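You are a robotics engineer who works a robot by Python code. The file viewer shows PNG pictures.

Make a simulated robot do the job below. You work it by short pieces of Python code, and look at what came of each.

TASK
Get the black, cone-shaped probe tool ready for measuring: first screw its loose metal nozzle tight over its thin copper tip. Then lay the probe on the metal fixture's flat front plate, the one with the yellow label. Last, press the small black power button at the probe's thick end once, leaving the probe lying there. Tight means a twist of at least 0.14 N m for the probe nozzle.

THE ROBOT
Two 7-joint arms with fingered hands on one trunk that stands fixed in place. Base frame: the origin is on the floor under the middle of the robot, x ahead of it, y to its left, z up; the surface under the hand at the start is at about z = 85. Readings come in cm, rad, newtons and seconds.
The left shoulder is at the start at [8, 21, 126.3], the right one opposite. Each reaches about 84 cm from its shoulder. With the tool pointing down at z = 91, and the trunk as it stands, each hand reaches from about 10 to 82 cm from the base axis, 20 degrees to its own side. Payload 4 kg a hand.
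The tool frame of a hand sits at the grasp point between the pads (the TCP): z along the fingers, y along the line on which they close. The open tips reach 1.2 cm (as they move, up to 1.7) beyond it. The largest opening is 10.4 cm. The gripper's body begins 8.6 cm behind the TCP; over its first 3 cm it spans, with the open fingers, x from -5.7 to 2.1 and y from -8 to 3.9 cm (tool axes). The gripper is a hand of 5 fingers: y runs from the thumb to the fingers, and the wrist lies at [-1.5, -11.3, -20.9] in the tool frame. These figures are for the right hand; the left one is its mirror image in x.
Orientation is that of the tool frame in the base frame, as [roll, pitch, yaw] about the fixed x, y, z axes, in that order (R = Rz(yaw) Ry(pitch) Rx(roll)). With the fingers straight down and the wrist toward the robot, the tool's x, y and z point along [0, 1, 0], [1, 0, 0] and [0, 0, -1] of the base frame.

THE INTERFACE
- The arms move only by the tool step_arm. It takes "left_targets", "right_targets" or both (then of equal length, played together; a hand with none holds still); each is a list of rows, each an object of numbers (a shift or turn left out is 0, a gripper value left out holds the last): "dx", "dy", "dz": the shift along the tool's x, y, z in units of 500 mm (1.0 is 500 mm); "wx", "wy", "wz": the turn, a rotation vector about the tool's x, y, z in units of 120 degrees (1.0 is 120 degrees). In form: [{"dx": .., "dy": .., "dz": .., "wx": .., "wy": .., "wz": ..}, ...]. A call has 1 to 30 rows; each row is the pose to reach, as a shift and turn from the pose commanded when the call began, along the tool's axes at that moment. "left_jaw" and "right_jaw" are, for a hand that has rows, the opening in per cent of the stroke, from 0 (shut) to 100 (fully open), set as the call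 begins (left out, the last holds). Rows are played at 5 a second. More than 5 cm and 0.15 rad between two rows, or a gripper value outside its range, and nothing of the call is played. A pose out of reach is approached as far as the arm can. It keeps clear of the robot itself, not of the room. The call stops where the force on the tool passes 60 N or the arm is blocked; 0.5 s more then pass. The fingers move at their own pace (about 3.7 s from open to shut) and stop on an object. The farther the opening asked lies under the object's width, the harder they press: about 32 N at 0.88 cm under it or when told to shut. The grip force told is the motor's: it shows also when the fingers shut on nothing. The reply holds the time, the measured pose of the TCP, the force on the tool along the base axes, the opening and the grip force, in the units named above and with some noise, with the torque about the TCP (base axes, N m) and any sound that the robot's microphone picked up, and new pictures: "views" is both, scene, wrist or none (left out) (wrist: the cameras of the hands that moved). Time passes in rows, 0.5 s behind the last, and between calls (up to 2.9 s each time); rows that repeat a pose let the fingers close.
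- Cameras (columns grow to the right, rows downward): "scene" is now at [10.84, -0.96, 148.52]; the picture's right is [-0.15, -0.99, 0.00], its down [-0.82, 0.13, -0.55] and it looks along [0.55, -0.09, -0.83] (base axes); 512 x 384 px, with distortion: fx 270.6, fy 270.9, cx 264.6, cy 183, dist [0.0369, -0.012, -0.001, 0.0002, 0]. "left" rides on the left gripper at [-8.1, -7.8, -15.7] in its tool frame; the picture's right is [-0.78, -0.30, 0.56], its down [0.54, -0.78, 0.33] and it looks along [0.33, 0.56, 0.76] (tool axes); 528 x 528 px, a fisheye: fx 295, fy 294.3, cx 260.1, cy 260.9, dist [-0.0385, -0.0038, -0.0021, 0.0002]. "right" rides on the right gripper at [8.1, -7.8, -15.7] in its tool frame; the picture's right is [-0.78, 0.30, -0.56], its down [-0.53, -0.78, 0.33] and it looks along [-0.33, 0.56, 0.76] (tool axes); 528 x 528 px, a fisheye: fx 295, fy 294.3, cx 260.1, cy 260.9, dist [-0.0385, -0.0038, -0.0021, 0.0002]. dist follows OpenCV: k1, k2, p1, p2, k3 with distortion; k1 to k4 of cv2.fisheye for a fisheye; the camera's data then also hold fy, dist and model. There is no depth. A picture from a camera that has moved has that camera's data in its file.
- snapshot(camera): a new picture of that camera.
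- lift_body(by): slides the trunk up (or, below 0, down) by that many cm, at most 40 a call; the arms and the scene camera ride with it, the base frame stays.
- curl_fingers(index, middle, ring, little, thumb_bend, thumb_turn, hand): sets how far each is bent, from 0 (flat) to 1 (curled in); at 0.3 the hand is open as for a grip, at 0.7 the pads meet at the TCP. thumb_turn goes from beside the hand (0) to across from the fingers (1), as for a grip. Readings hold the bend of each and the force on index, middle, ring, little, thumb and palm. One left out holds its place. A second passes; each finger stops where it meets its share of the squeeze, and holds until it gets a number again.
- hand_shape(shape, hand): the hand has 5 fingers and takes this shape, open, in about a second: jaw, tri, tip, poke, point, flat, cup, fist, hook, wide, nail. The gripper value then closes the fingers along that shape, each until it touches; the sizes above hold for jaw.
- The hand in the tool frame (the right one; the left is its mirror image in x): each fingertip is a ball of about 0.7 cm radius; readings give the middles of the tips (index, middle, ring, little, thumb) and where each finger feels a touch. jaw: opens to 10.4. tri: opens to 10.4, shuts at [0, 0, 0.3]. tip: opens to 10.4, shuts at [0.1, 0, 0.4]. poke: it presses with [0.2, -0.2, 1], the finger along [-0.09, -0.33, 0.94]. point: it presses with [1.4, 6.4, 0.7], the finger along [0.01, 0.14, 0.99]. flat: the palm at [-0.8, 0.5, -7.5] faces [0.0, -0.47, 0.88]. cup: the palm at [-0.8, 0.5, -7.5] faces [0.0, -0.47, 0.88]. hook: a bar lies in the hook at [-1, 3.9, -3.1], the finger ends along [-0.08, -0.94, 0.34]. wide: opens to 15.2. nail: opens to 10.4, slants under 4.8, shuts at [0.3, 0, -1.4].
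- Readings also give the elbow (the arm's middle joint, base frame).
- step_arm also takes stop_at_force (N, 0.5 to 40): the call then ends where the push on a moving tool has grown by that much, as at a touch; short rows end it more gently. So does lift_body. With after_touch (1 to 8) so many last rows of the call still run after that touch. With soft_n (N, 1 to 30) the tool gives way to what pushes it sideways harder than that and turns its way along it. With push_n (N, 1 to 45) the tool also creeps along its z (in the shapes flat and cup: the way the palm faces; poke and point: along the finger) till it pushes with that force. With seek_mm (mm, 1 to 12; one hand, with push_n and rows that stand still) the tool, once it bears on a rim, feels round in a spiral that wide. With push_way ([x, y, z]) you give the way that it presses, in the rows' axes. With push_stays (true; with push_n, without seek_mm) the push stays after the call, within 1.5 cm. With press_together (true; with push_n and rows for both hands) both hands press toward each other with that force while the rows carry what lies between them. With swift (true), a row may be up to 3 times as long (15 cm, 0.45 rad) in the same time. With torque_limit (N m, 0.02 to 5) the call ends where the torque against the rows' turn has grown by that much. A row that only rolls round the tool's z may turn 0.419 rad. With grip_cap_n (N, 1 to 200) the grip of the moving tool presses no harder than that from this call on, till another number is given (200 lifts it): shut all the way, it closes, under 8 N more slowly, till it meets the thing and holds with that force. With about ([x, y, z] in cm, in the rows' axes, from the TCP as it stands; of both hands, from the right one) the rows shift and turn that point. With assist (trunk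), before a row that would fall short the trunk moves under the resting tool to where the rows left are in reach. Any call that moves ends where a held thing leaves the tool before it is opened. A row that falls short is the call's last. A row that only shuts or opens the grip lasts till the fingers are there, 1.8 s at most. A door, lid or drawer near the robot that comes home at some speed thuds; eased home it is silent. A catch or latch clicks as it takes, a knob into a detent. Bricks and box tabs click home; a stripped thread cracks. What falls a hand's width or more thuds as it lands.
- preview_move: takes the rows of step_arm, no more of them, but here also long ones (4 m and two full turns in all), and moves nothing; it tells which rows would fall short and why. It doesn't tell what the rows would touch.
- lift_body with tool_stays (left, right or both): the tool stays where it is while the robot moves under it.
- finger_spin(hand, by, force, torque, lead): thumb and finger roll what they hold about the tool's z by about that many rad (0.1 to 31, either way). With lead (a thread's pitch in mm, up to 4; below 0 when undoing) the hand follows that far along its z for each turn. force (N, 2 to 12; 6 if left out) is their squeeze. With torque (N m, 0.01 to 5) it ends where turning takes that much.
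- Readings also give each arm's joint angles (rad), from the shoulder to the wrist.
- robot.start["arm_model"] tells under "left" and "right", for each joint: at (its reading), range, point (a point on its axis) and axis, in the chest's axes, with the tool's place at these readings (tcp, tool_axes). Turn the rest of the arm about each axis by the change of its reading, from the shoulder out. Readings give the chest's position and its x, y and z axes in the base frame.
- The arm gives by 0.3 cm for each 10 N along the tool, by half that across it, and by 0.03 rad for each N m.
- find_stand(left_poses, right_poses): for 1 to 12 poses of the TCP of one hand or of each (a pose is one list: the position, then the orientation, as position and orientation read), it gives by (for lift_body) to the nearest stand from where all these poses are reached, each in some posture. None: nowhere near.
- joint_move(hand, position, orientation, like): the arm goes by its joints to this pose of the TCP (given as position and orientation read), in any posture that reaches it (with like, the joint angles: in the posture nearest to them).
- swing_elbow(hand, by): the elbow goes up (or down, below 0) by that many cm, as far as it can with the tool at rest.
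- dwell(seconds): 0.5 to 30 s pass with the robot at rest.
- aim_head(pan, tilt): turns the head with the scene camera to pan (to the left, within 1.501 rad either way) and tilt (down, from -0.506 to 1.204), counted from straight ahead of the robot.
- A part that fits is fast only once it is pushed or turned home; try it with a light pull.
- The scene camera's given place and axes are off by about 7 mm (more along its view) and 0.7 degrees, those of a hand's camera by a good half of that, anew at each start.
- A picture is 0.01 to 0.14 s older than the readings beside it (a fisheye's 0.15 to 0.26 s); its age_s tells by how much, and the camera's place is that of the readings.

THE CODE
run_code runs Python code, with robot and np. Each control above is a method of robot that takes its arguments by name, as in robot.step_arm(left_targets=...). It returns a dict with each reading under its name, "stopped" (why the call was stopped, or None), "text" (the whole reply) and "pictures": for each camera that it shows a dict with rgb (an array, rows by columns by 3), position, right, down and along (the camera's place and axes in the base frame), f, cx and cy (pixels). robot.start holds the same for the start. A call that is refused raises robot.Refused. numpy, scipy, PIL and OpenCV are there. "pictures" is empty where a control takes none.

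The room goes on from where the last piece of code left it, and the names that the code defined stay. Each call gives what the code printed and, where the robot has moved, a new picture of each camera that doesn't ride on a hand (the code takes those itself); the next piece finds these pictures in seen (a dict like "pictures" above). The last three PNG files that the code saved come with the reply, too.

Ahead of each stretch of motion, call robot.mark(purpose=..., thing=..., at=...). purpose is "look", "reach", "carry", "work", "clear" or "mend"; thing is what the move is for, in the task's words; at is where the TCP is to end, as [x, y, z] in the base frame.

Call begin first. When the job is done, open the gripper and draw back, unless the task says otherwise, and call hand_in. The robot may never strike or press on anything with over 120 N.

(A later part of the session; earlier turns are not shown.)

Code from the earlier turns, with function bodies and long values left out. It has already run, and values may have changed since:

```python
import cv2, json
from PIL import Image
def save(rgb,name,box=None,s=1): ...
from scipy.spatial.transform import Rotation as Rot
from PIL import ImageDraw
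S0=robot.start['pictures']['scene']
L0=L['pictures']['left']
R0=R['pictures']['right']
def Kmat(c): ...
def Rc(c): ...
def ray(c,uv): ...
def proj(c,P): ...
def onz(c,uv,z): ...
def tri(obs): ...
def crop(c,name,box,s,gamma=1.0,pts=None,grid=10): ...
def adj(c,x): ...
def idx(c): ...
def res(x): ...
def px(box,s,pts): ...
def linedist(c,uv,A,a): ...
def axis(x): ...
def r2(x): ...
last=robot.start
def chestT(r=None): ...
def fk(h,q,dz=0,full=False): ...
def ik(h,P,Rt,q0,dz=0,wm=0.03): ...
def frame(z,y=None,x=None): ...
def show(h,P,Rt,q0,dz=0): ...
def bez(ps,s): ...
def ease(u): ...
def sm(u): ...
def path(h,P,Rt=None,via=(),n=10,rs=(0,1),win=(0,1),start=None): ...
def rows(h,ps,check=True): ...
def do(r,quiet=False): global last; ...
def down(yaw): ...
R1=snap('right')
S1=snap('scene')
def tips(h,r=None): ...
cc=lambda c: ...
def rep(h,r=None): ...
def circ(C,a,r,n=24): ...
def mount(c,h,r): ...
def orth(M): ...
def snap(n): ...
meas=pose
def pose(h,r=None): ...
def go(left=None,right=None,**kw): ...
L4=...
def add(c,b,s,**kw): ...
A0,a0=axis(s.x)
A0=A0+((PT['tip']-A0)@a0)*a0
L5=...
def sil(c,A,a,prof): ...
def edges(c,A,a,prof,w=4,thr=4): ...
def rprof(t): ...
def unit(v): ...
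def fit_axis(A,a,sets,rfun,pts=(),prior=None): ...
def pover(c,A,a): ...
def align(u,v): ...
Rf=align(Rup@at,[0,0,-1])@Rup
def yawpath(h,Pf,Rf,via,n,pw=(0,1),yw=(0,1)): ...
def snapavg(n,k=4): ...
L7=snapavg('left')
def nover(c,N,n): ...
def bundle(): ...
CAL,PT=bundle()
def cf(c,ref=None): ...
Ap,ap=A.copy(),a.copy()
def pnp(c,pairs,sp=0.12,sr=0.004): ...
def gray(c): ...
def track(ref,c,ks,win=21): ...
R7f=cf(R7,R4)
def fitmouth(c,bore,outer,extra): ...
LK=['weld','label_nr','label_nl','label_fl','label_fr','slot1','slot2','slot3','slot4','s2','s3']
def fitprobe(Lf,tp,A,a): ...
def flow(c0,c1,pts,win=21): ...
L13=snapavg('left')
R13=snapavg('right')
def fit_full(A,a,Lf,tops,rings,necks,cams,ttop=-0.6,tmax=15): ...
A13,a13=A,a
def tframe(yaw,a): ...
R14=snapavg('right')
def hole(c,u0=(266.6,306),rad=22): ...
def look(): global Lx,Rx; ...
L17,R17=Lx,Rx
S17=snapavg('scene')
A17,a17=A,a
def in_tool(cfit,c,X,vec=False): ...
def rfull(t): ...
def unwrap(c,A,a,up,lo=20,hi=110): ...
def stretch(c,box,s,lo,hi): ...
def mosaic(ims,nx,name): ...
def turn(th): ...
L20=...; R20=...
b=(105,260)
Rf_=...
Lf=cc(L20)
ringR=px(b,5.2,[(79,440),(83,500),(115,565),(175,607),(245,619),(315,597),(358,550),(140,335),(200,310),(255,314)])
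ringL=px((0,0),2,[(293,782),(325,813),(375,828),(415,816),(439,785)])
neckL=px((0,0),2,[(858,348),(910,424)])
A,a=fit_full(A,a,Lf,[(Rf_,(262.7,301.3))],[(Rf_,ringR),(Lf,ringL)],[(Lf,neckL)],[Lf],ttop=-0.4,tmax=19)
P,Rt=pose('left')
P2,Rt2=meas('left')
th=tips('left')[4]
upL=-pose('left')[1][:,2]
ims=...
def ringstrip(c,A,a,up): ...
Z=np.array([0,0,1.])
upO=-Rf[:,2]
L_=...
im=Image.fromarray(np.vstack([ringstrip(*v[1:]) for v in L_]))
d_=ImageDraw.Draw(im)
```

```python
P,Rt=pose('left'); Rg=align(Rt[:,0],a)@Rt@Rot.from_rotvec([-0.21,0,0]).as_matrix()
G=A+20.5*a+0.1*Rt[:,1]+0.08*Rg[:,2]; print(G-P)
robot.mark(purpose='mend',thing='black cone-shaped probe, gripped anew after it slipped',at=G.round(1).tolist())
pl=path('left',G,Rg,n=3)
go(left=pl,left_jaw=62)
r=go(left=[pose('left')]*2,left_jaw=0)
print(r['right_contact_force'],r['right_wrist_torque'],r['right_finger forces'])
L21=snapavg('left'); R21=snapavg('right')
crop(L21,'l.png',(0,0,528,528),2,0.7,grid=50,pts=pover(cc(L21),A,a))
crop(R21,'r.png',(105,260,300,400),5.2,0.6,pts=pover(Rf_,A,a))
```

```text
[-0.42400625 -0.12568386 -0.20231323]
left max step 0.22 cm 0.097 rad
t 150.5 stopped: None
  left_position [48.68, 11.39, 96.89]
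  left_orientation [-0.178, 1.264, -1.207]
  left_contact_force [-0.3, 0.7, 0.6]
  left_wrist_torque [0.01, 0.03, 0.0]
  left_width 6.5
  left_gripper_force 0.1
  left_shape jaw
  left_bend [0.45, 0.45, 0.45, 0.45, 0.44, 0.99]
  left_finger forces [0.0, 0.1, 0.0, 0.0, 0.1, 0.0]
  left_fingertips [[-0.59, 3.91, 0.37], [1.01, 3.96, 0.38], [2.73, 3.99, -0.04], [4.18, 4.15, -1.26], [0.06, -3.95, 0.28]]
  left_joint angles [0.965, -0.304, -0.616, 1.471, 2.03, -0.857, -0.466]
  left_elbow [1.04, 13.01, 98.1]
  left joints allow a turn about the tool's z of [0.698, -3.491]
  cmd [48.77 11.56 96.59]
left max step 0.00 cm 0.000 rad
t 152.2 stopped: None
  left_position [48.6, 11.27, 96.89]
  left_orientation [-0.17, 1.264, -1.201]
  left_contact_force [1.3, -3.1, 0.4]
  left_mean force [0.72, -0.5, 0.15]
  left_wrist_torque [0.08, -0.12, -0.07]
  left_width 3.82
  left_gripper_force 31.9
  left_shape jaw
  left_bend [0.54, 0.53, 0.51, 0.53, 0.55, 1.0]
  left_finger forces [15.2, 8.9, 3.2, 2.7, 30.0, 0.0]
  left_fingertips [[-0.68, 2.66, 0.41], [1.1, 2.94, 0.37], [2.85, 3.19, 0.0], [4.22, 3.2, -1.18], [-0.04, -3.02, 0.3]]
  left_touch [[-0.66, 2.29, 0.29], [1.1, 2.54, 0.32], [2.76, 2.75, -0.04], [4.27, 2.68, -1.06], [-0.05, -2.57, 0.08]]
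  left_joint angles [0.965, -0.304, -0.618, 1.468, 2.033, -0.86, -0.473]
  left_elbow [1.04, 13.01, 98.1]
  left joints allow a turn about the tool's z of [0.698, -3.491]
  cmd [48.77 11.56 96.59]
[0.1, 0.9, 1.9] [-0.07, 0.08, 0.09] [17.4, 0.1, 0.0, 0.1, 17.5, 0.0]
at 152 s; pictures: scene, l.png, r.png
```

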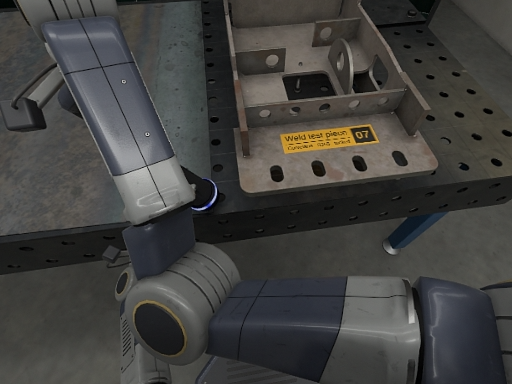

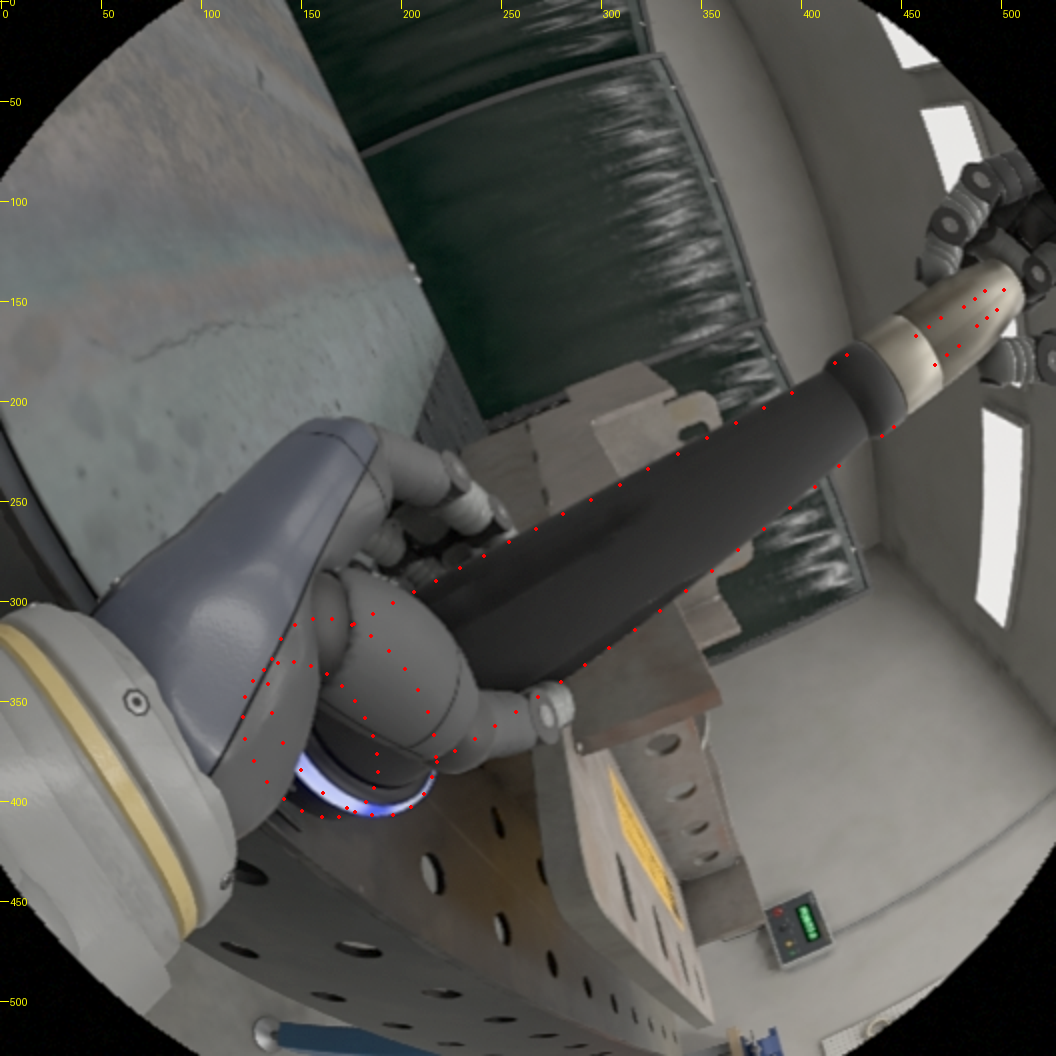

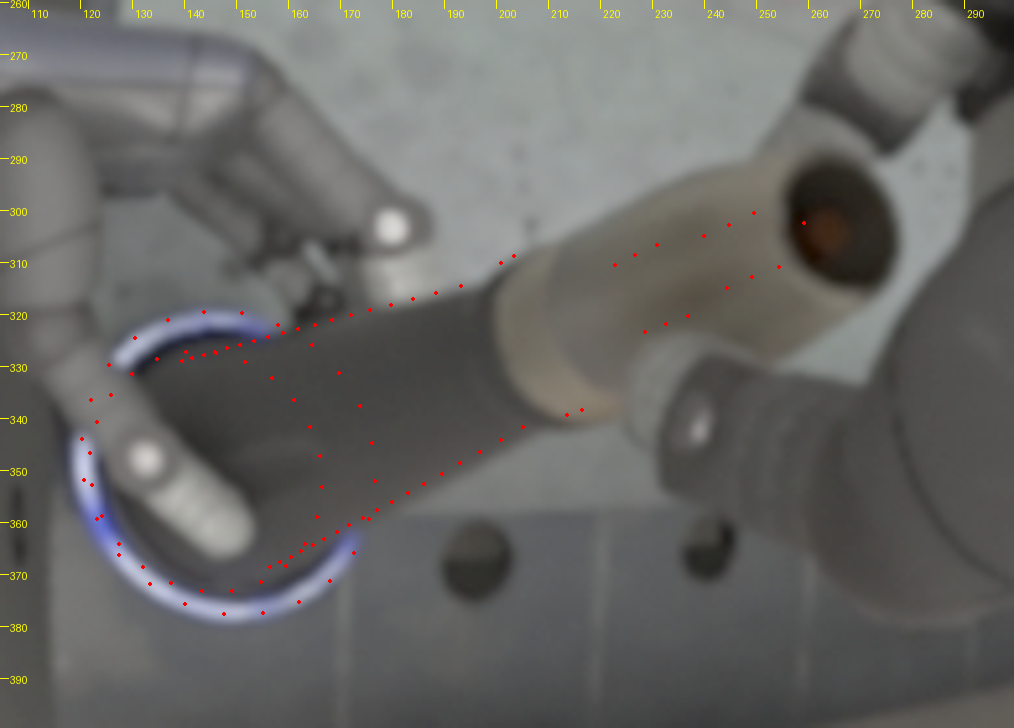

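```python
Pr,Rr=pose('right'); SB=np.array([45,-52,117.])
p0=[(Pr,Rr)]*2+[(Pr-dd*Rr[:,2],Rr) for dd in (0.6,1.8,3.3)]
n=21; ctrl=[p0[-1][0],p0[-1][0]-9*Rr[:,2]+[0,-2,0],np.array([46,-25,121.]),SB]
dense=np.array([bez(ctrl,s) for s in np.linspace(0,1,400)]); cum=np.r_[0,np.cumsum(np.linalg.norm(np.diff(dense,axis=0),axis=1))]
v=np.array([1.8,2.4,3.1,3.8,4.3]+[4.6]*11+[4.2,3.5,2.6,1.6,0.7]); sarc=np.cumsum(v)/v.sum()
rv=Rot.from_matrix(Rr.T@down(20)).as_rotvec()
pr=p0+[(np.array([np.interp(s*cum[-1],cum,dense[:,k]) for k in range(3)]),Rr@Rot.from_rotvec(rv*s).as_matrix()) for s in sarc]
print([p.round(0).tolist() for p,_ in pr[4:12]])
t=robot.preview_move(right_targets=rows('right',pr))['text']; print(t)
if t.startswith('every row'):
    robot.mark(purpose='clear',thing='metal nozzle',at=SB.tolist())
    r=go(right=pr,right_jaw=50)
    print(r['left_contact_force'],r['left_finger forces'],r['left_width'],r['left_touch'])
    L22=snapavg('left'); S22=snapavg('scene'); R22=snapavg('right')
    crop(L22,'l.png',(0,0,528,528),2,0.7,grid=50,pts=pover(cc(L22),A,a))
    crop(R22,'r.png',(0,0,528,528),2,0.7,grid=50)
```

```text
[[47.0, 17.0, 118.0], [46.0, 17.0, 120.0], [46.0, 15.0, 121.0], [46.0, 13.0, 122.0], [46.0, 9.0, 122.0], [46.0, 5.0, 123.0], [46.0, 1.0, 123.0], [46.0, -3.0, 123.0]]
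right max step 4.19 cm 0.047 rad
every row is in reach
right fingertips at the last pose, as now bent (base frame): [[46.2, -51.5, 116.5], [44.7, -52.9, 122.8], [45.0, -54.6, 123.5], [45.3, -55.8, 124.0], [42.9, -52.3, 116.6]]
right max step 4.19 cm 0.047 rad
t 159.5 stopped: None
  right_position [44.76, -52.05, 116.93]
  right_orientation [3.139, 0.0, 1.915]
  right_contact_force [0.1, 0.3, 1.1]
  right_wrist_torque [0.01, -0.01, 0.01]
  right_width 5.27
  right_gripper_force 0.0
  right_shape tip
  right_bend [0.49, 0.93, 0.95, 0.97, 0.5, 1.0]
  right_finger forces [0.0, 0.0, 0.0, 0.0, 0.0, 0.1]
  right_fingertips [[0.08, 3.33, 0.52], [-0.82, -0.43, -4.83], [-2.48, -0.73, -5.59], [-3.67, -0.84, -6.25], [-0.03, -3.42, 0.28]]
  right_joint angles [0.293, 1.88, 1.562, 1.255, -1.225, -1.857, -1.785]
  right_elbow [35.89, -27.64, 135.43]
  right joints allow a turn about the tool's z of [3.142, -0.524]
  cmd [ 45. -52. 117.]
[-0.5, -0.5, 1.9] [17.7, 9.2, 3.3, 2.5, 31.7, 0.0] 3.75 [[-0.46, 2.23, 0.39], [1.05, 2.49, 0.28], [2.76, 2.73, -0.09], [4.31, 2.66, -1.11], [0.0, -2.67, 0.16]]
at 159 s; pictures: scene, l.png, r.png
```

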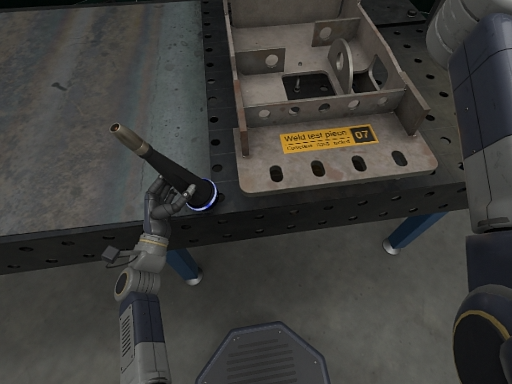

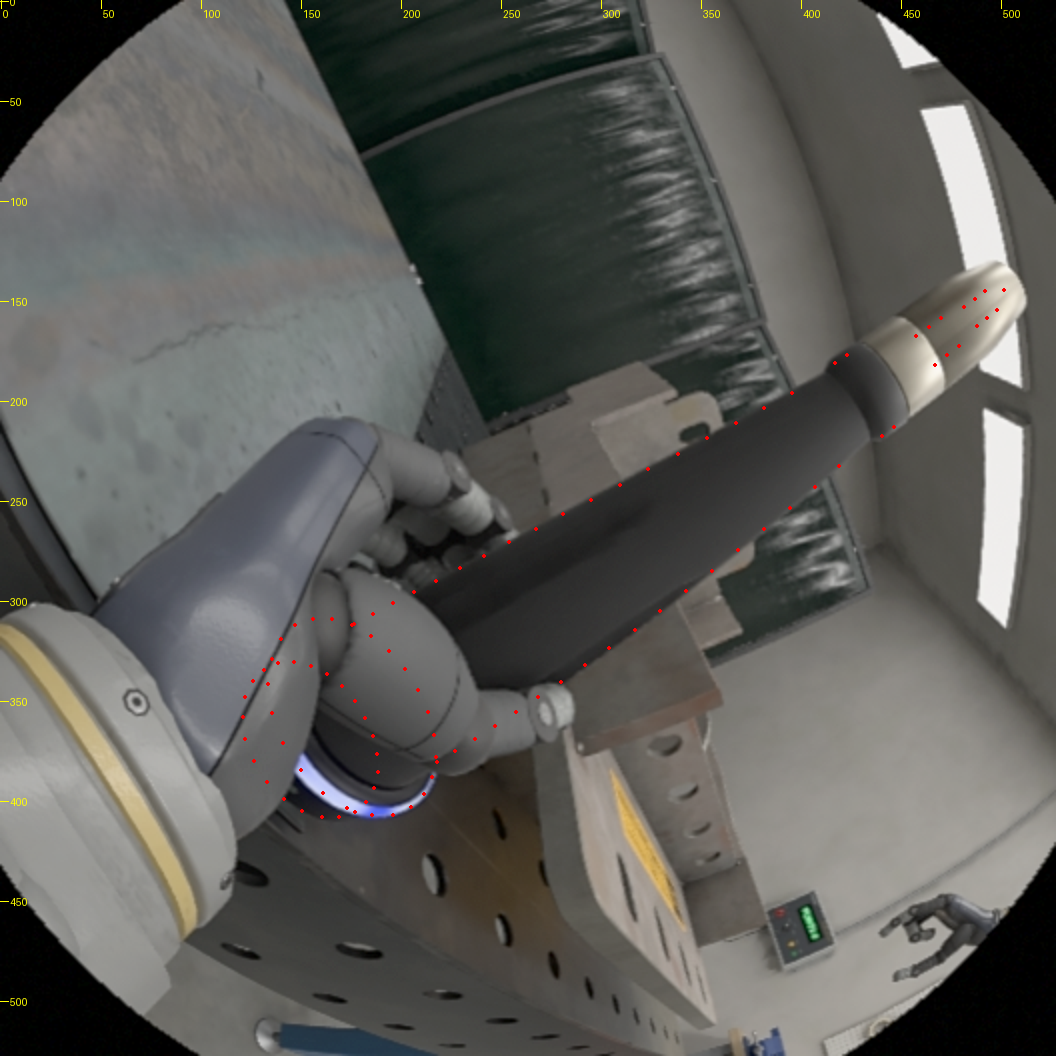

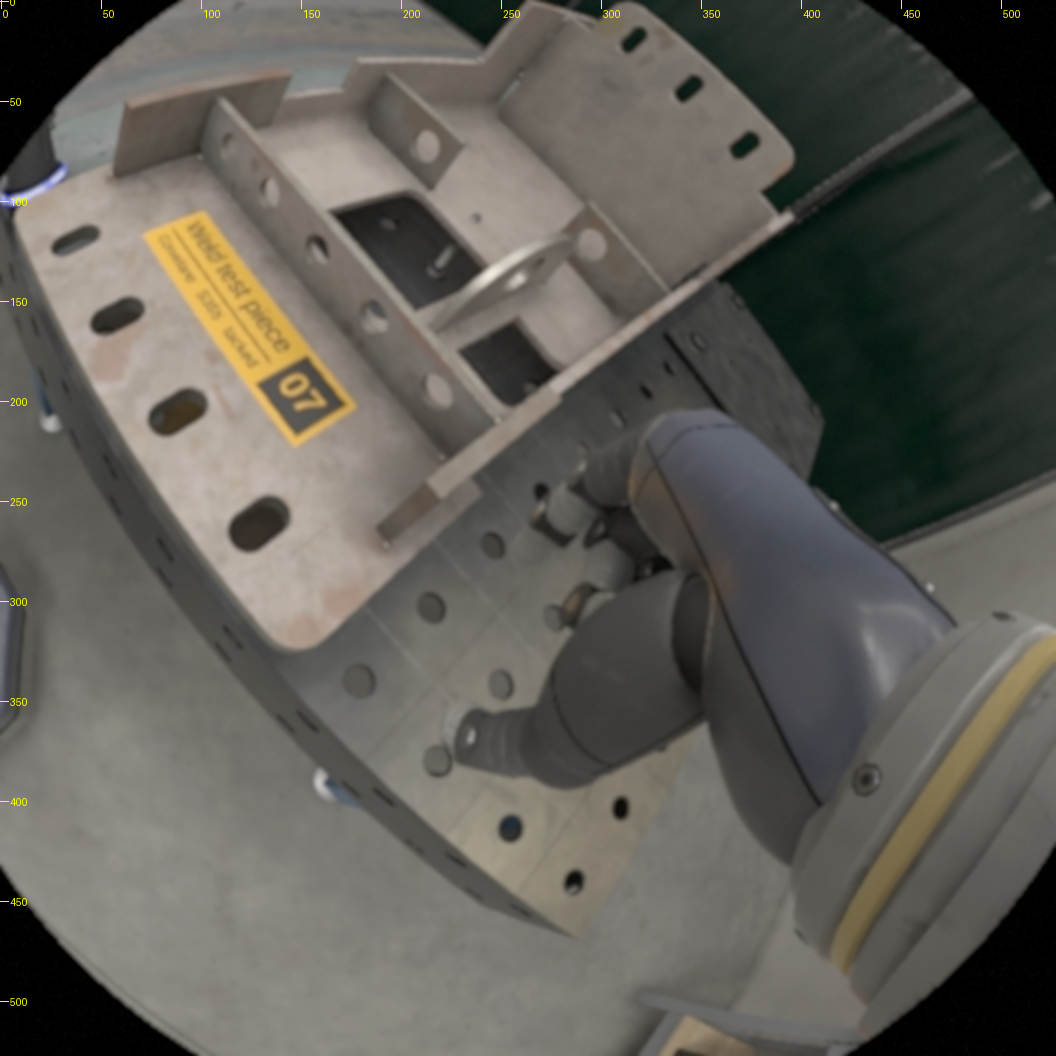

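```python
P,Rt=pose('left'); At=Rt.T@(A+[0.25,-0.1,0]-P); at=Rt.T@unit(A+31*a-(A+[0.25,-0.1,0])); print(At,at)
print('right rib foot',onz(cc(S1),px((220,70),4.6,[(872,303)])[0],94.7),'wall foot',onz(cc(S1),px((220,70),4.6,[(797,201)])[0],94.7),onz(cc(S1),px((220,70),4.6,[(140,268)])[0],94.7),'left rib foot',onz(cc(S1),px((220,70),4.6,[(138,394)])[0],94.7),'front',onz(cc(S1),px((220,70),4.6,[(500,526)])[0],94.7),'slot end',onz(cc(S1),px((220,70),4.6,[(260,438)])[0],94.7))
BOX=[((43.5,-50.5,92.5),(65.4,-0.8,94.7)),((55.1,-4.4,85),(75,-2.5,103.6)),((55.1,-48.5,85),(75,-46.5,103.6)),((65,-47,85),(67,-4,103.6)),((45.3,-90,70),(150,90,85.16))]
def clear(pts):
    return [round(float(min(np.linalg.norm(np.maximum(0,np.maximum(np.array(lo)-pts,pts-np.array(hi))),axis=1))),1) for lo,hi in BOX]
def probe_pts(B,b): return np.vstack([circ(B+t*b,b,r_) for t,r_ in ((-0.4,1),(2,1.33),(7.5,1.35),(14,1.8),(21,2.6),(28.6,4.4),(31.3,3.75))])
HAND=np.array([[x,y,z] for x in (-2.4,2,5.8) for y,z in ((4.2,1.2),(-4,1.2),(6.2,-3),(5,-8),(-6.8,-6),(-8,-12),(-12,-16))])
tl=np.radians(7.4); yw=np.radians(5)
ad=np.array([-np.sin(yw)*np.cos(tl),np.cos(yw)*np.cos(tl),np.sin(tl)])
Rp=frame(np.array([0,0,-1.])+ad*ad[2],x=ad); Rp=align(Rp@at,ad)@Rp
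Cring=np.array([54.6,-14.0,94.7+4.3]); Pp=Cring-Rp@(At+28.6*at); print('place',Pp,'tip',Pp+Rp@At)
n=26; ctrl=[P,P+[0,1,16],np.array([48,0,113.]),np.array([51,-21,112.]),Pp+[0,0,2.6]]
rv=Rot.from_matrix(Rt.T@Rp).as_rotvec()
pl=[(bez(ctrl,ease(i/n)),Rt@Rot.from_rotvec(rv*sm((i/n-0.08)/0.85)).as_matrix()) for i in range(1,n+1)]
for p,r_ in pl[1::2]:
    w=p+r_@[1.5,-11.3,-20.9]; print(p.round(1),clear(probe_pts(p+r_@At,r_@at)),clear(HAND@r_.T+p),w.round(0),np.linalg.norm(w-last['right_elbow']).round(0))
print(robot.preview_move(left_targets=rows('left',pl+[(Pp-[0,0,0.8],Rp)]))['text'])
```

```text
[-20.44298397   0.0648414    0.10635844] [ 0.99996377 -0.00525556 -0.0066961 ]
right rib foot [ 55.56624541 -46.58782174  94.7       ] wall foot [ 64.22251624 -45.76286471  94.7       ] [64.61493306 -5.32819763 94.7       ] left rib foot [55.16906852 -4.0653054  94.7       ] front [ 43.86525109 -21.31615488  94.7       ] slot end [ 51.21406686 -10.16786475  94.7       ]
place [ 55.3470784  -22.05035717  97.91917351] tip [ 57.07189333 -42.25387005  95.31644594]
[48.8 11.6 98.4] [6.0, 8.7, 51.8, 16.1, 1.8] [7.8, 12.7, 54.1, 19.0, 5.1] [29. 22. 91.] 67.0
[ 48.8  11.4 101.2] [6.4, 9.4, 52.4, 16.7, 4.7] [8.2, 13.1, 54.5, 19.3, 8.7] [29. 23. 96.] 65.0
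[ 48.7  10.4 104.3] [6.7, 9.7, 52.6, 17.1, 8.2] [8.9, 13.3, 54.5, 19.2, 13.1] [ 29.  23. 102.] 61.0
[ 48.7   8.2 107.2] [7.0, 9.3, 52.0, 17.0, 10.8] [9.5, 12.1, 52.7, 18.0, 16.0] [ 29.  22. 108.] 57.0
[ 48.9   4.7 109.4] [6.5, 8.0, 49.0, 16.1, 12.8] [9.8, 9.6, 49.2, 16.1, 18.1] [ 30.  18. 114.] 51.0
[ 49.2  -0.1 110.6] [5.9, 5.9, 41.9, 14.7, 14.3] [10.1, 6.7, 44.5, 13.9, 19.6] [ 31.  13. 119.] 44.0
[ 49.8  -5.6 110.8] [5.9, 3.2, 33.2, 12.9, 15.4] [10.8, 3.6, 39.0, 12.4, 20.3] [ 33.   6. 123.] 36.0
[ 50.7 -11.  110. ] [6.4, 1.8, 24.0, 11.4, 16.0] [10.8, 3.2, 33.4, 11.2, 20.4] [ 35.  -2. 126.] 27.0
[ 51.8 -15.7 108.3] [6.5, 1.7, 15.4, 10.3, 16.1] [10.2, 5.9, 28.6, 9.8, 19.8] [ 38. -10. 127.] 20.0
[ 52.9 -19.  106.2] [5.9, 3.6, 8.4, 8.9, 15.5] [9.2, 8.6, 25.1, 7.8, 18.7] [ 40. -16. 126.] 16.0
[ 54.  -21.  103.9] [4.8, 5.4, 4.7, 7.6, 14.4] [7.9, 10.4, 23.2, 5.8, 17.4] [ 42. -21. 124.] 14.0
[ 54.8 -21.8 101.8] [3.6, 6.1, 3.9, 6.5, 13.2] [5.7, 11.2, 22.5, 3.9, 15.2] [ 44. -24. 123.] 15.0
[ 55.3 -22.1 100.5] [2.2, 6.4, 3.7, 6.0, 11.7] [4.3, 11.4, 21.9, 3.2, 13.9] [ 44. -24. 121.] 17.0
left max step 3.40 cm 0.115 rad
every row is in reach
left fingertips at the last pose, as now bent (base frame): [[57.8, -22.5, 96.9], [57.9, -20.8, 97.1], [58.0, -19.2, 97.7], [57.9, -17.9, 99.1], [52.1, -22.4, 97.1]]
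at 159 s; pictures: scene
```

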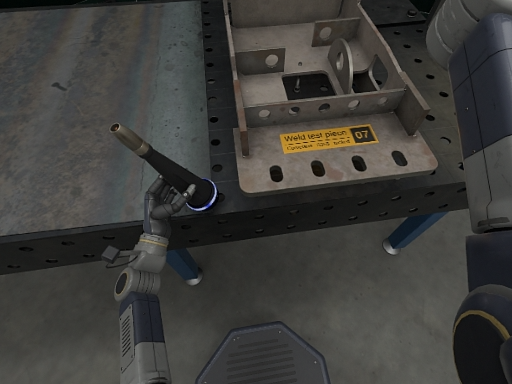

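```python
tl=np.radians(6.5)
ad=np.array([-np.sin(yw)*np.cos(tl),np.cos(yw)*np.cos(tl),np.sin(tl)])
Rp=frame(np.array([0,0,-1.])+ad*ad[2],x=ad); Rp=align(Rp@at,ad)@Rp
Cring=np.array([54.6,-14.0,94.7+4.33]); Pp=Cring-Rp@(At+28.6*at)
n=26; ctrl=[P,P+[0,1,16],np.array([46,0,115.]),np.array([49,-22.5,113.]),Pp+[0,0,2.6]]
rv=Rot.from_matrix(Rt.T@Rp).as_rotvec()
pl=[(bez(ctrl,ease(i/n)),Rt@Rot.from_rotvec(rv*sm((i/n-0.08)/0.85)).as_matrix()) for i in range(1,n+1)]
print(np.min([clear(probe_pts(p+r_@At,r_@at)) for p,r_ in pl],0),np.min([clear(HAND@r_.T+p) for p,r_ in pl],0),min(np.linalg.norm(p+r_@[1.5,-11.3,-20.9]-last['right_elbow']) for p,r_ in pl))
t=robot.preview_move(left_targets=rows('left',pl))['text']; print(t)
if t.startswith('every row'):
    robot.mark(purpose='carry',thing="probe, onto the fixture's front plate",at=Pp.round(1).tolist())
    r=go(left=pl)
    L23=snapavg('left'); S23=snapavg('scene'); R23=snapavg('right')
    P,Rt=pose('left'); A=P+Rt@At; a=Rt@at
    crop(L23,'l.png',(0,0,528,528),2,0.7,grid=50,pts=pover(cc(L23),A,a))
    crop(R23,'r.png',(0,30,280,290),3.7,0.7,grid=20)
    crop(S23,'a.png',(240,90,420,190),6,0.6,grid=20)
```

```text
[2.6 3.3 3.7 6.  0.7] [ 4.5  4.7 22.   3.2  4. ] 13.772246416155408
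left max step 2.90 cm 0.114 rad
every row is in reach
left fingertips at the last pose, as now bent (base frame): [[57.8, -22.5, 100.5], [57.9, -20.8, 100.6], [58.0, -19.2, 101.2], [57.9, -17.9, 102.6], [52.1, -22.4, 100.6]]
left max step 2.90 cm 0.114 rad
t 165.9 stopped: None
  left_position [55.08, -22.1, 100.9]
  left_orientation [-3.141, -0.107, 1.647]
  left_contact_force [-0.1, 0.4, -6.2]
  left_wrist_torque [-0.04, 0.0, -0.01]
  left_width 3.69
  left_gripper_force 31.7
  left_shape jaw
  left_bend [0.55, 0.54, 0.52, 0.54, 0.55, 1.0]
  left_finger forces [16.5, 8.4, 3.4, 2.8, 32.3, 0.1]
  left_fingertips [[-0.45, 2.76, 0.42], [1.1, 2.94, 0.37], [2.69, 3.1, 0.01], [4.17, 3.0, -1.22], [-0.11, -3.0, 0.3]]
  left_touch [[-0.54, 2.27, 0.3], [1.16, 2.43, 0.3], [2.78, 2.61, -0.07], [4.32, 2.61, -1.15], [-0.02, -2.5, 0.22]]
  left_joint angles [-0.688, 1.344, -0.956, 0.513, 0.293, -1.482, 1.148]
  left_elbow [31.4, 3.67, 118.57]
  left joints allow a turn about the tool's z of [1.571, -0.175]
  cmd [ 55.35 -22.07 100.68]
at 166 s; pictures: scene, l.png, r.png, a.png
```

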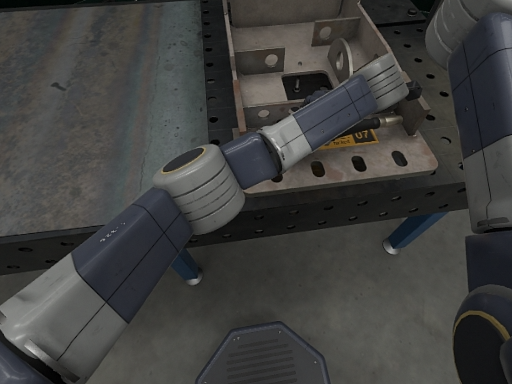

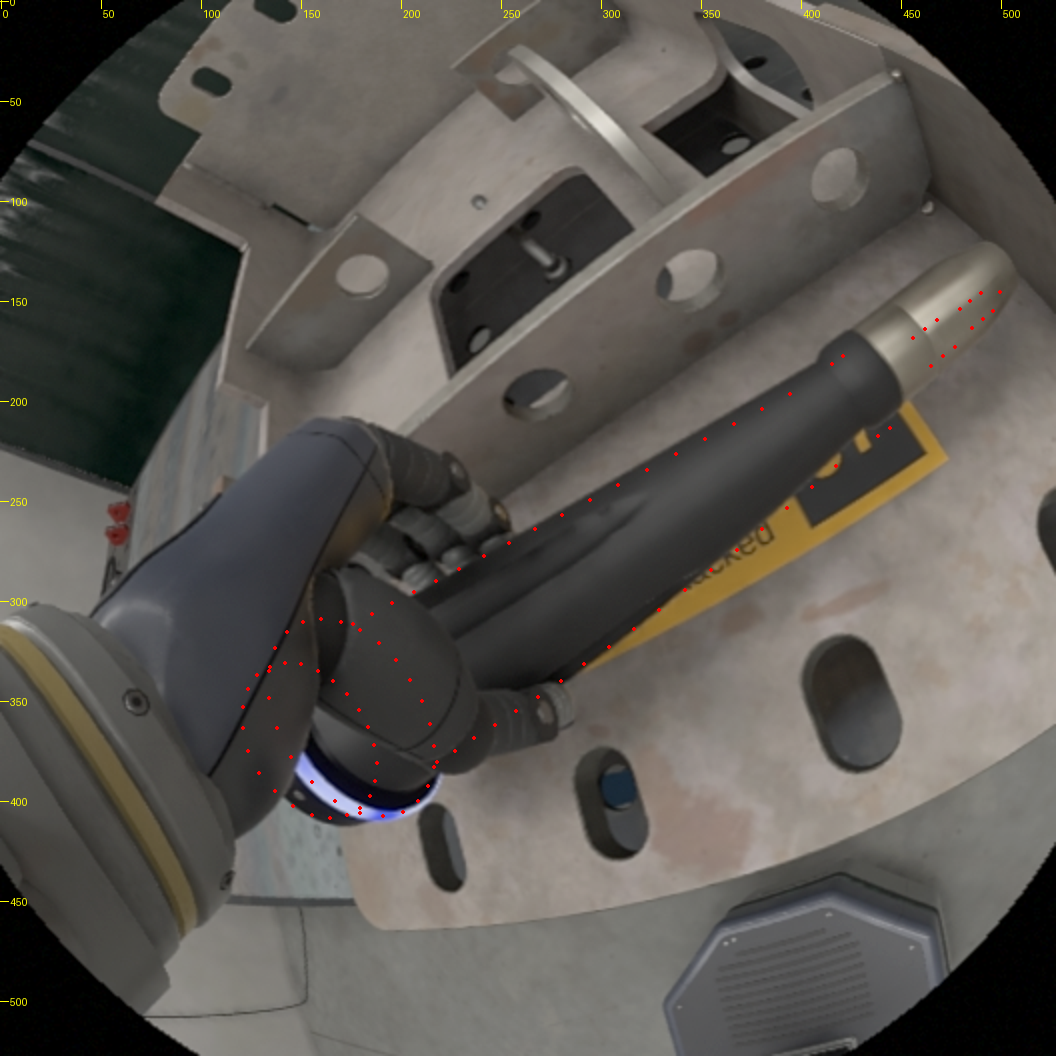

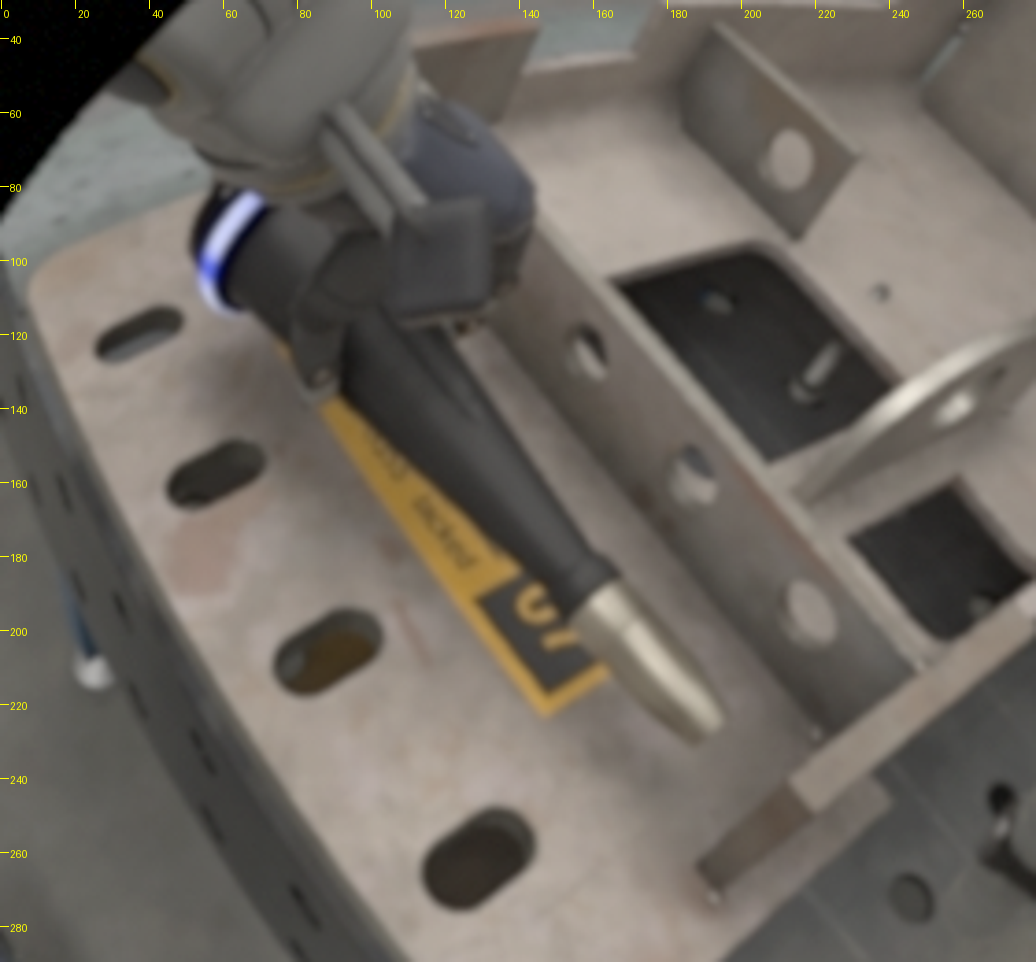

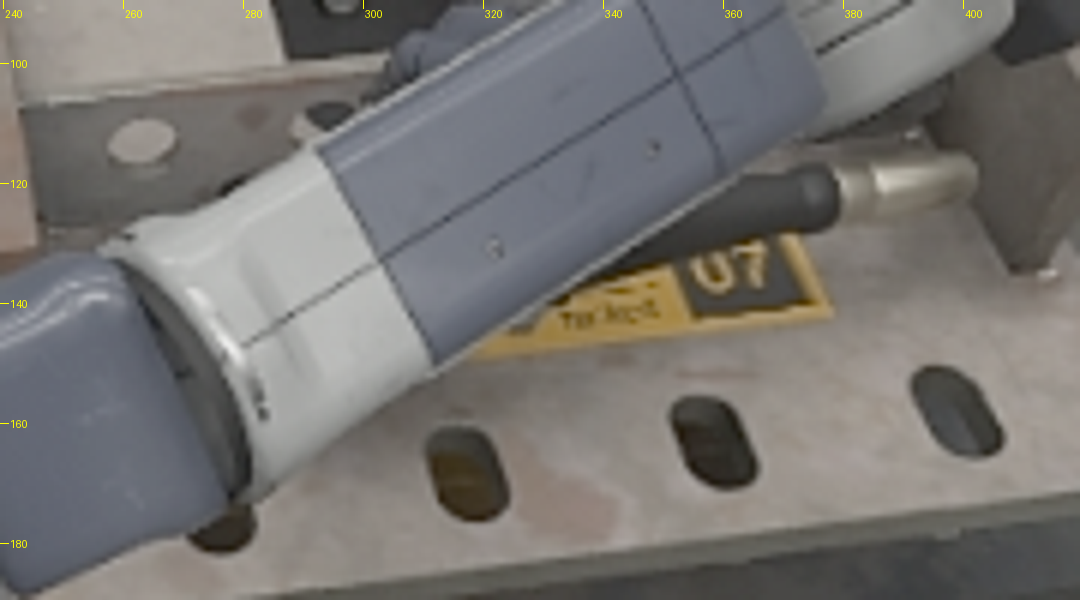

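```python
b=(0,30)
Rf_=pnp(R23,[(PT[k],px(b,3.7,[p])[0]) for k,p in dict(slot1=(139,334),slot2=(216,474),slot3=(328,651),slot4=(478,858),label_nr=(546,719)).items()])
Lf=pnp(L23,[(PT[k],px((0,0),2,[p])[0]) for k,p in dict(slot1=(442,847),slot2=(611,802),slot3=(852,703),label_nr=(950,458)).items()])
Sf=pnp(S23,[(PT[k],px((240,90),6,[p])[0]) for k,p in dict(slot2=(468,473),slot3=(714,442),slot4=(957,411),label_nr=(835,316)).items()])
R23f,S23f=Rf_,Sf
ringL=px((0,0),2,[(294,776),(325,806),(378,822),(418,808),(441,778)]); ringR=px(b,3.7,[(198,280),(208,305)])
neckL=px((0,0),2,[(851,329),(903,403)]); neckR=px(b,3.7,[(570,620),(616,577)])
A,a=fit_full(A,a,Lf,[(Rf_,px(b,3.7,[(708,730)])[0]),(Sf,px((240,90),6,[(966,175)])[0])],[(Lf,ringL)],[(Lf,neckL),(Rf_,neckR)],[Lf,Rf_],ttop=-0.35,tmax=17)
print('tilt',np.degrees(np.arcsin(a[2])),'ring low',circ(A+28.6*a,a,4.38)[:,2].min(),'nozzle low',(A+2*a)[2]-1.33,'ring centre',A+28.6*a)
Image.fromarray(np.vstack([ringstrip(cf(L4),A0,a0,Z),ringstrip(Lf,A,a,Z),ringstrip(Rf_,A,a,Z)])).save('u.png')
```

```text
pnp [ 0.066  0.172 -0.044 -0.004 -0.001  0.001] 2.5
pnp [ 0.103 -0.028 -0.321  0.     0.006 -0.001] 5.1
pnp [-0.013 -0.007 -0.006  0.001 -0.     0.001] 0.4
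probe [ 57.09 -42.65  99.53] [-0.104  0.992  0.077] 0.076 0.26
probe [ 57.09 -42.67  99.53] [-0.106  0.991  0.076] 0.024 0.24
probe [ 57.09 -42.67  99.52] [-0.107  0.991  0.076] 0.024 0.23
tilt 4.345359529281706 ring low 97.34079383304453 nozzle low 98.34631328980903 ring centre [ 54.04367004 -14.3135691  101.69174602]
at 166 s; pictures: u.png
```

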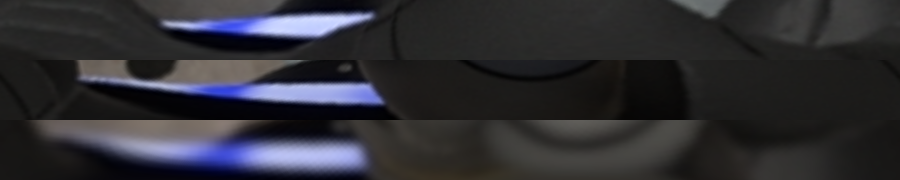

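```python
P,Rt=pose('left'); C=A+28.6*a; ah=unit([a[0]+0.015,a[1],0]); ad=ah*np.cos(tl)+Z*np.sin(tl); M=align(a,ad); rv=Rot.from_matrix(M).as_rotvec(); ps=[]
for dd in (0.35,0.8,1.25,1.7,2.1,2.4,2.6,2.8,3.0,3.2):
    u=min(1,dd/1.7); Mu=Rot.from_rotvec(rv*u).as_matrix(); ps.append((C+u*np.array([0.7,0,0])-dd*Z+Mu@(P-C),Mu@Rt))
t=robot.preview_move(left_targets=rows('left',ps))['text']; print(t)
if t.startswith('every row'):
    robot.mark(purpose='carry',thing="probe, onto the fixture's front plate",at=ps[6][0].round(1).tolist())
    r=go(left=ps,stop_at_force=5)
    L24=snapavg('left'); S24=snapavg('scene'); R24=snapavg('right')
    crop(L24,'l.png',(0,0,528,528),2,0.7,grid=50)
    crop(R24,'r.png',(0,30,280,290),3.7,0.7,grid=20)
    crop(S24,'a.png',(240,90,420,190),6,0.6,grid=20)
```

```text
left max step 0.55 cm 0.011 rad
every row is in reach
left fingertips at the last pose, as now bent (base frame): [[58.4, -22.4, 97.0], [58.5, -20.8, 97.2], [58.6, -19.3, 97.8], [58.4, -18.0, 99.2], [52.6, -22.4, 97.1]]
left max step 0.55 cm 0.011 rad
resync left
t 168.5 stopped: stopped in row 10 (left hand): the force on the tool changed by as much as was asked; the commanded pose now lies on the row's line, as far along as the tool got
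  left_position [55.64, -22.29, 97.95]
  left_orientation [-3.139, -0.144, 1.636]
  left_contact_force [-0.4, 0.2, -4.7]
  left_wrist_torque [-0.03, 0.03, 0.0]
  left_width 3.67
  left_gripper_force 31.9
  left_shape jaw
  left_bend [0.55, 0.54, 0.52, 0.54, 0.55, 1.0]
  left_finger forces [15.1, 9.1, 3.9, 3.1, 31.7, 0.1]
  left_fingertips [[-0.66, 2.66, 0.33], [1.1, 2.94, 0.37], [2.69, 3.1, 0.01], [4.16, 3.13, -1.17], [-0.01, -3.1, 0.3]]
  left_touch [[-0.55, 2.23, 0.28], [1.1, 2.42, 0.29], [2.81, 2.72, -0.12], [4.16, 2.59, -1.11], [0.02, -2.58, 0.22]]
  left_joint angles [-0.745, 1.34, -0.96, 0.368, 0.281, -1.395, 1.126]
  left_elbow [30.43, 2.42, 118.34]
  left joints allow a turn about the tool's z of [1.571, -0.175]
  cmd [ 55.64 -22.29  97.95]
at 168 s; pictures: scene, l.png, r.png, a.png
```

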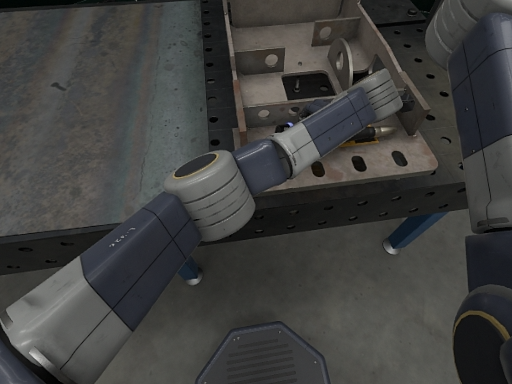

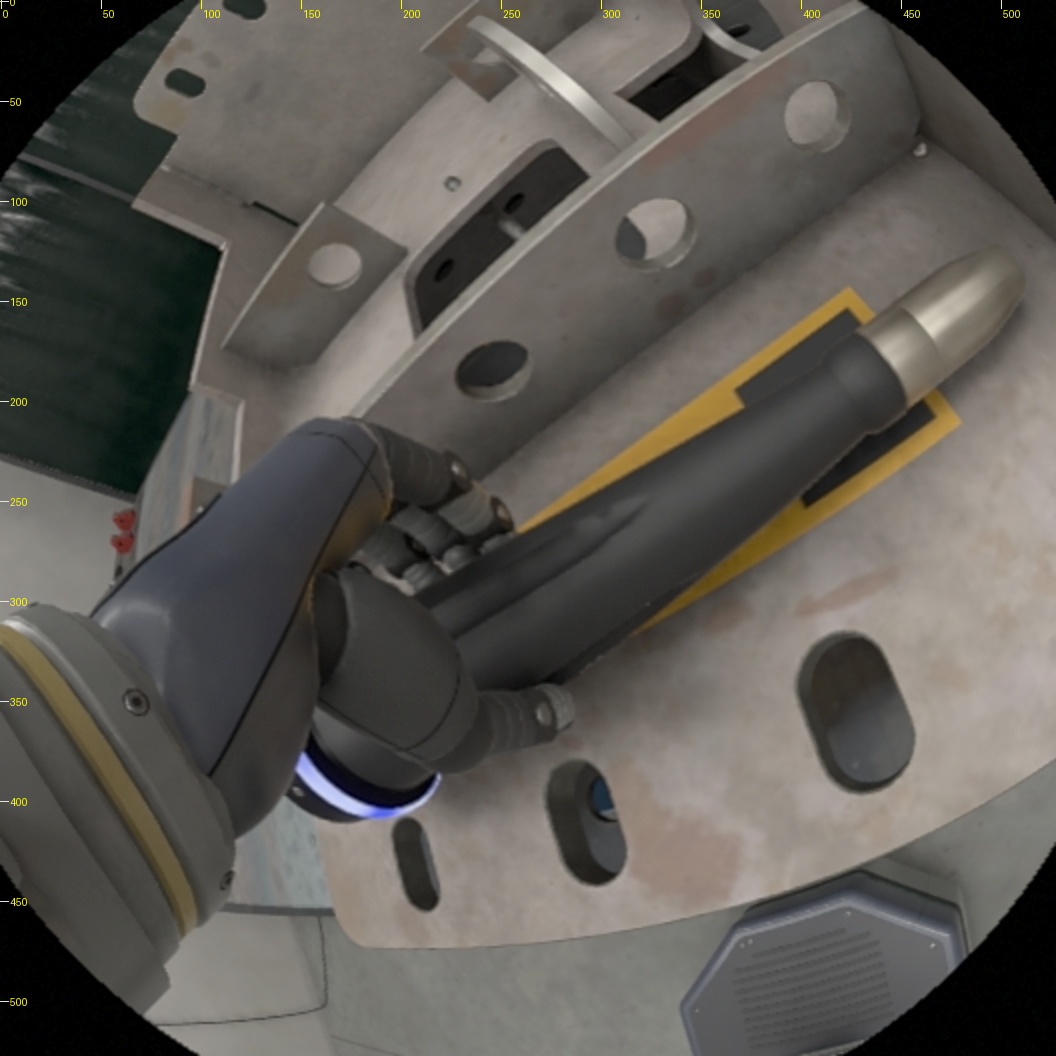

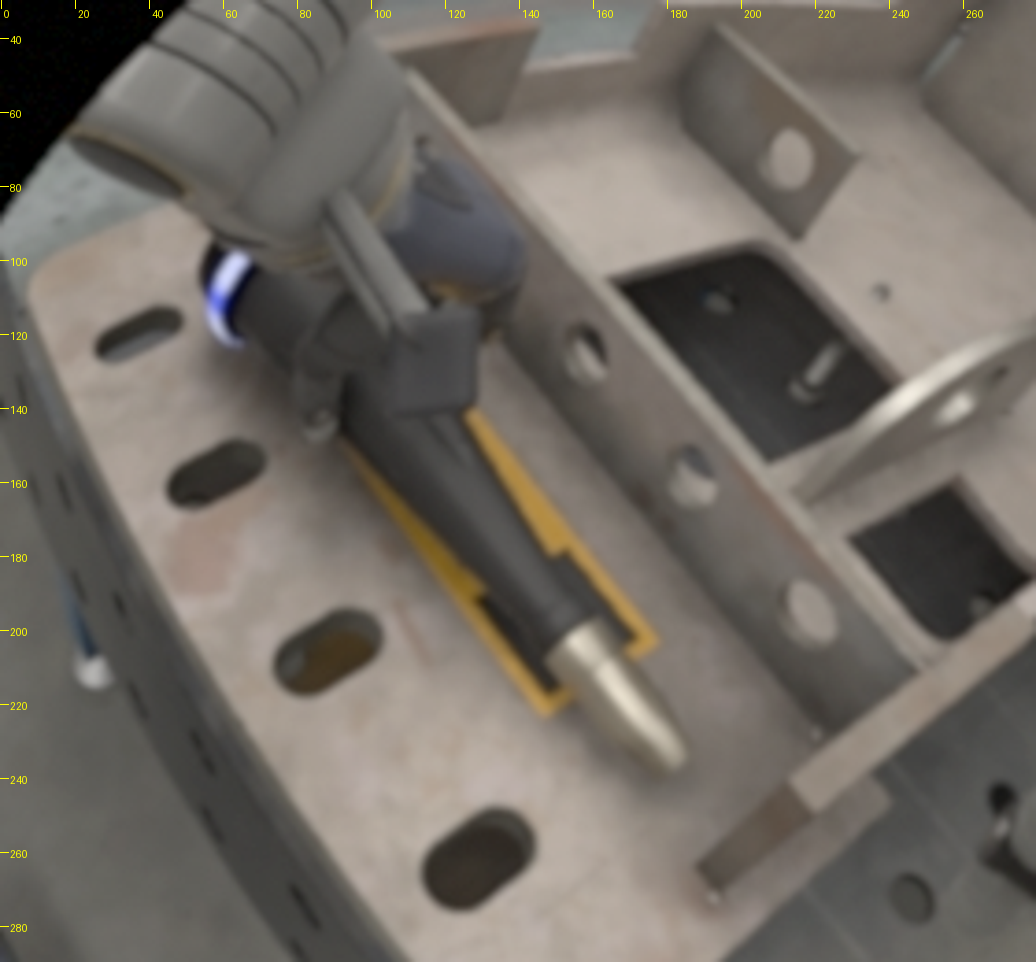

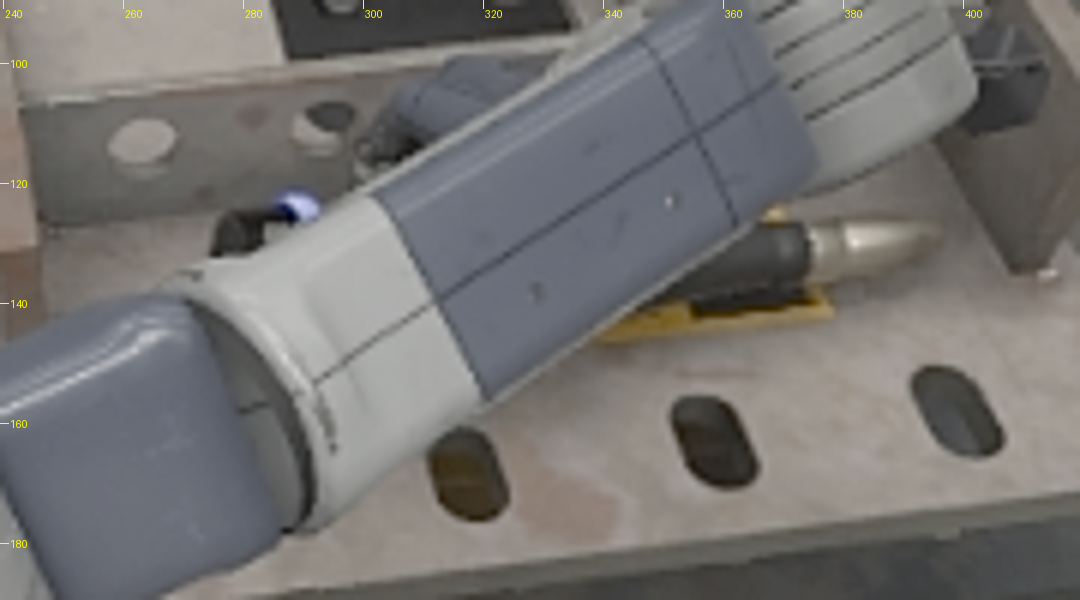

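```python
P,Rt=pose('left')
robot.mark(purpose='clear',thing='probe',at=(P-0.1*Z).round(1).tolist())
r=go(left=[(P-0.1*Z,Rt)]*3,left_jaw=72,views='both')
c0=r['pictures']['left']
L25=snapavg('left'); S25=snapavg('scene'); R25=snapavg('right')
pp=[(428,166),(453,204),(190,408),(150,385),(500,130)]
print(flow(L24,L25,pp),flow(c0,L25,pp))
crop(L25,'l.png',(0,0,528,528),2,0.7,grid=50)
crop(R25,'r.png',(0,30,280,290),3.7,0.7,grid=20)
```

```text
left max step 0.10 cm 0.000 rad
t 169.5 stopped: None
  left_position [55.59, -22.16, 98.0]
  left_orientation [-3.14, -0.144, 1.636]
  left_contact_force [0.5, -0.1, -0.3]
  left_mean force [0.32, -0.24, 0.41]
  left_wrist_torque [0.01, 0.0, 0.0]
  left_width 7.18
  left_gripper_force 0.1
  left_shape jaw
  left_bend [0.43, 0.42, 0.4, 0.43, 0.43, 0.99]
  left_finger forces [0.0, 0.0, 0.0, 0.0, 0.0, 0.0]
  left_fingertips [[-0.7, 4.32, 0.41], [1.18, 4.32, 0.42], [2.72, 4.71, 0.09], [4.19, 4.38, -1.28], [-0.04, -4.55, 0.3]]
  left_joint angles [-0.745, 1.339, -0.96, 0.368, 0.279, -1.391, 1.126]
  left_elbow [30.54, 2.39, 118.35]
  left joints allow a turn about the tool's z of [1.571, -0.175]
  cmd [ 55.64 -22.29  97.85]
[[-0.1, -1.51], [-0.02, -1.61], [-0.41, -0.77], [-0.14, -0.25], [0.03, -2.5]] [[-0.17, 0.1], [-0.29, 0.19], [0.18, -0.06], [-0.13, -0.13], [1.53, -1.19]]
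at 169 s; pictures: scene, l.png, r.png
```

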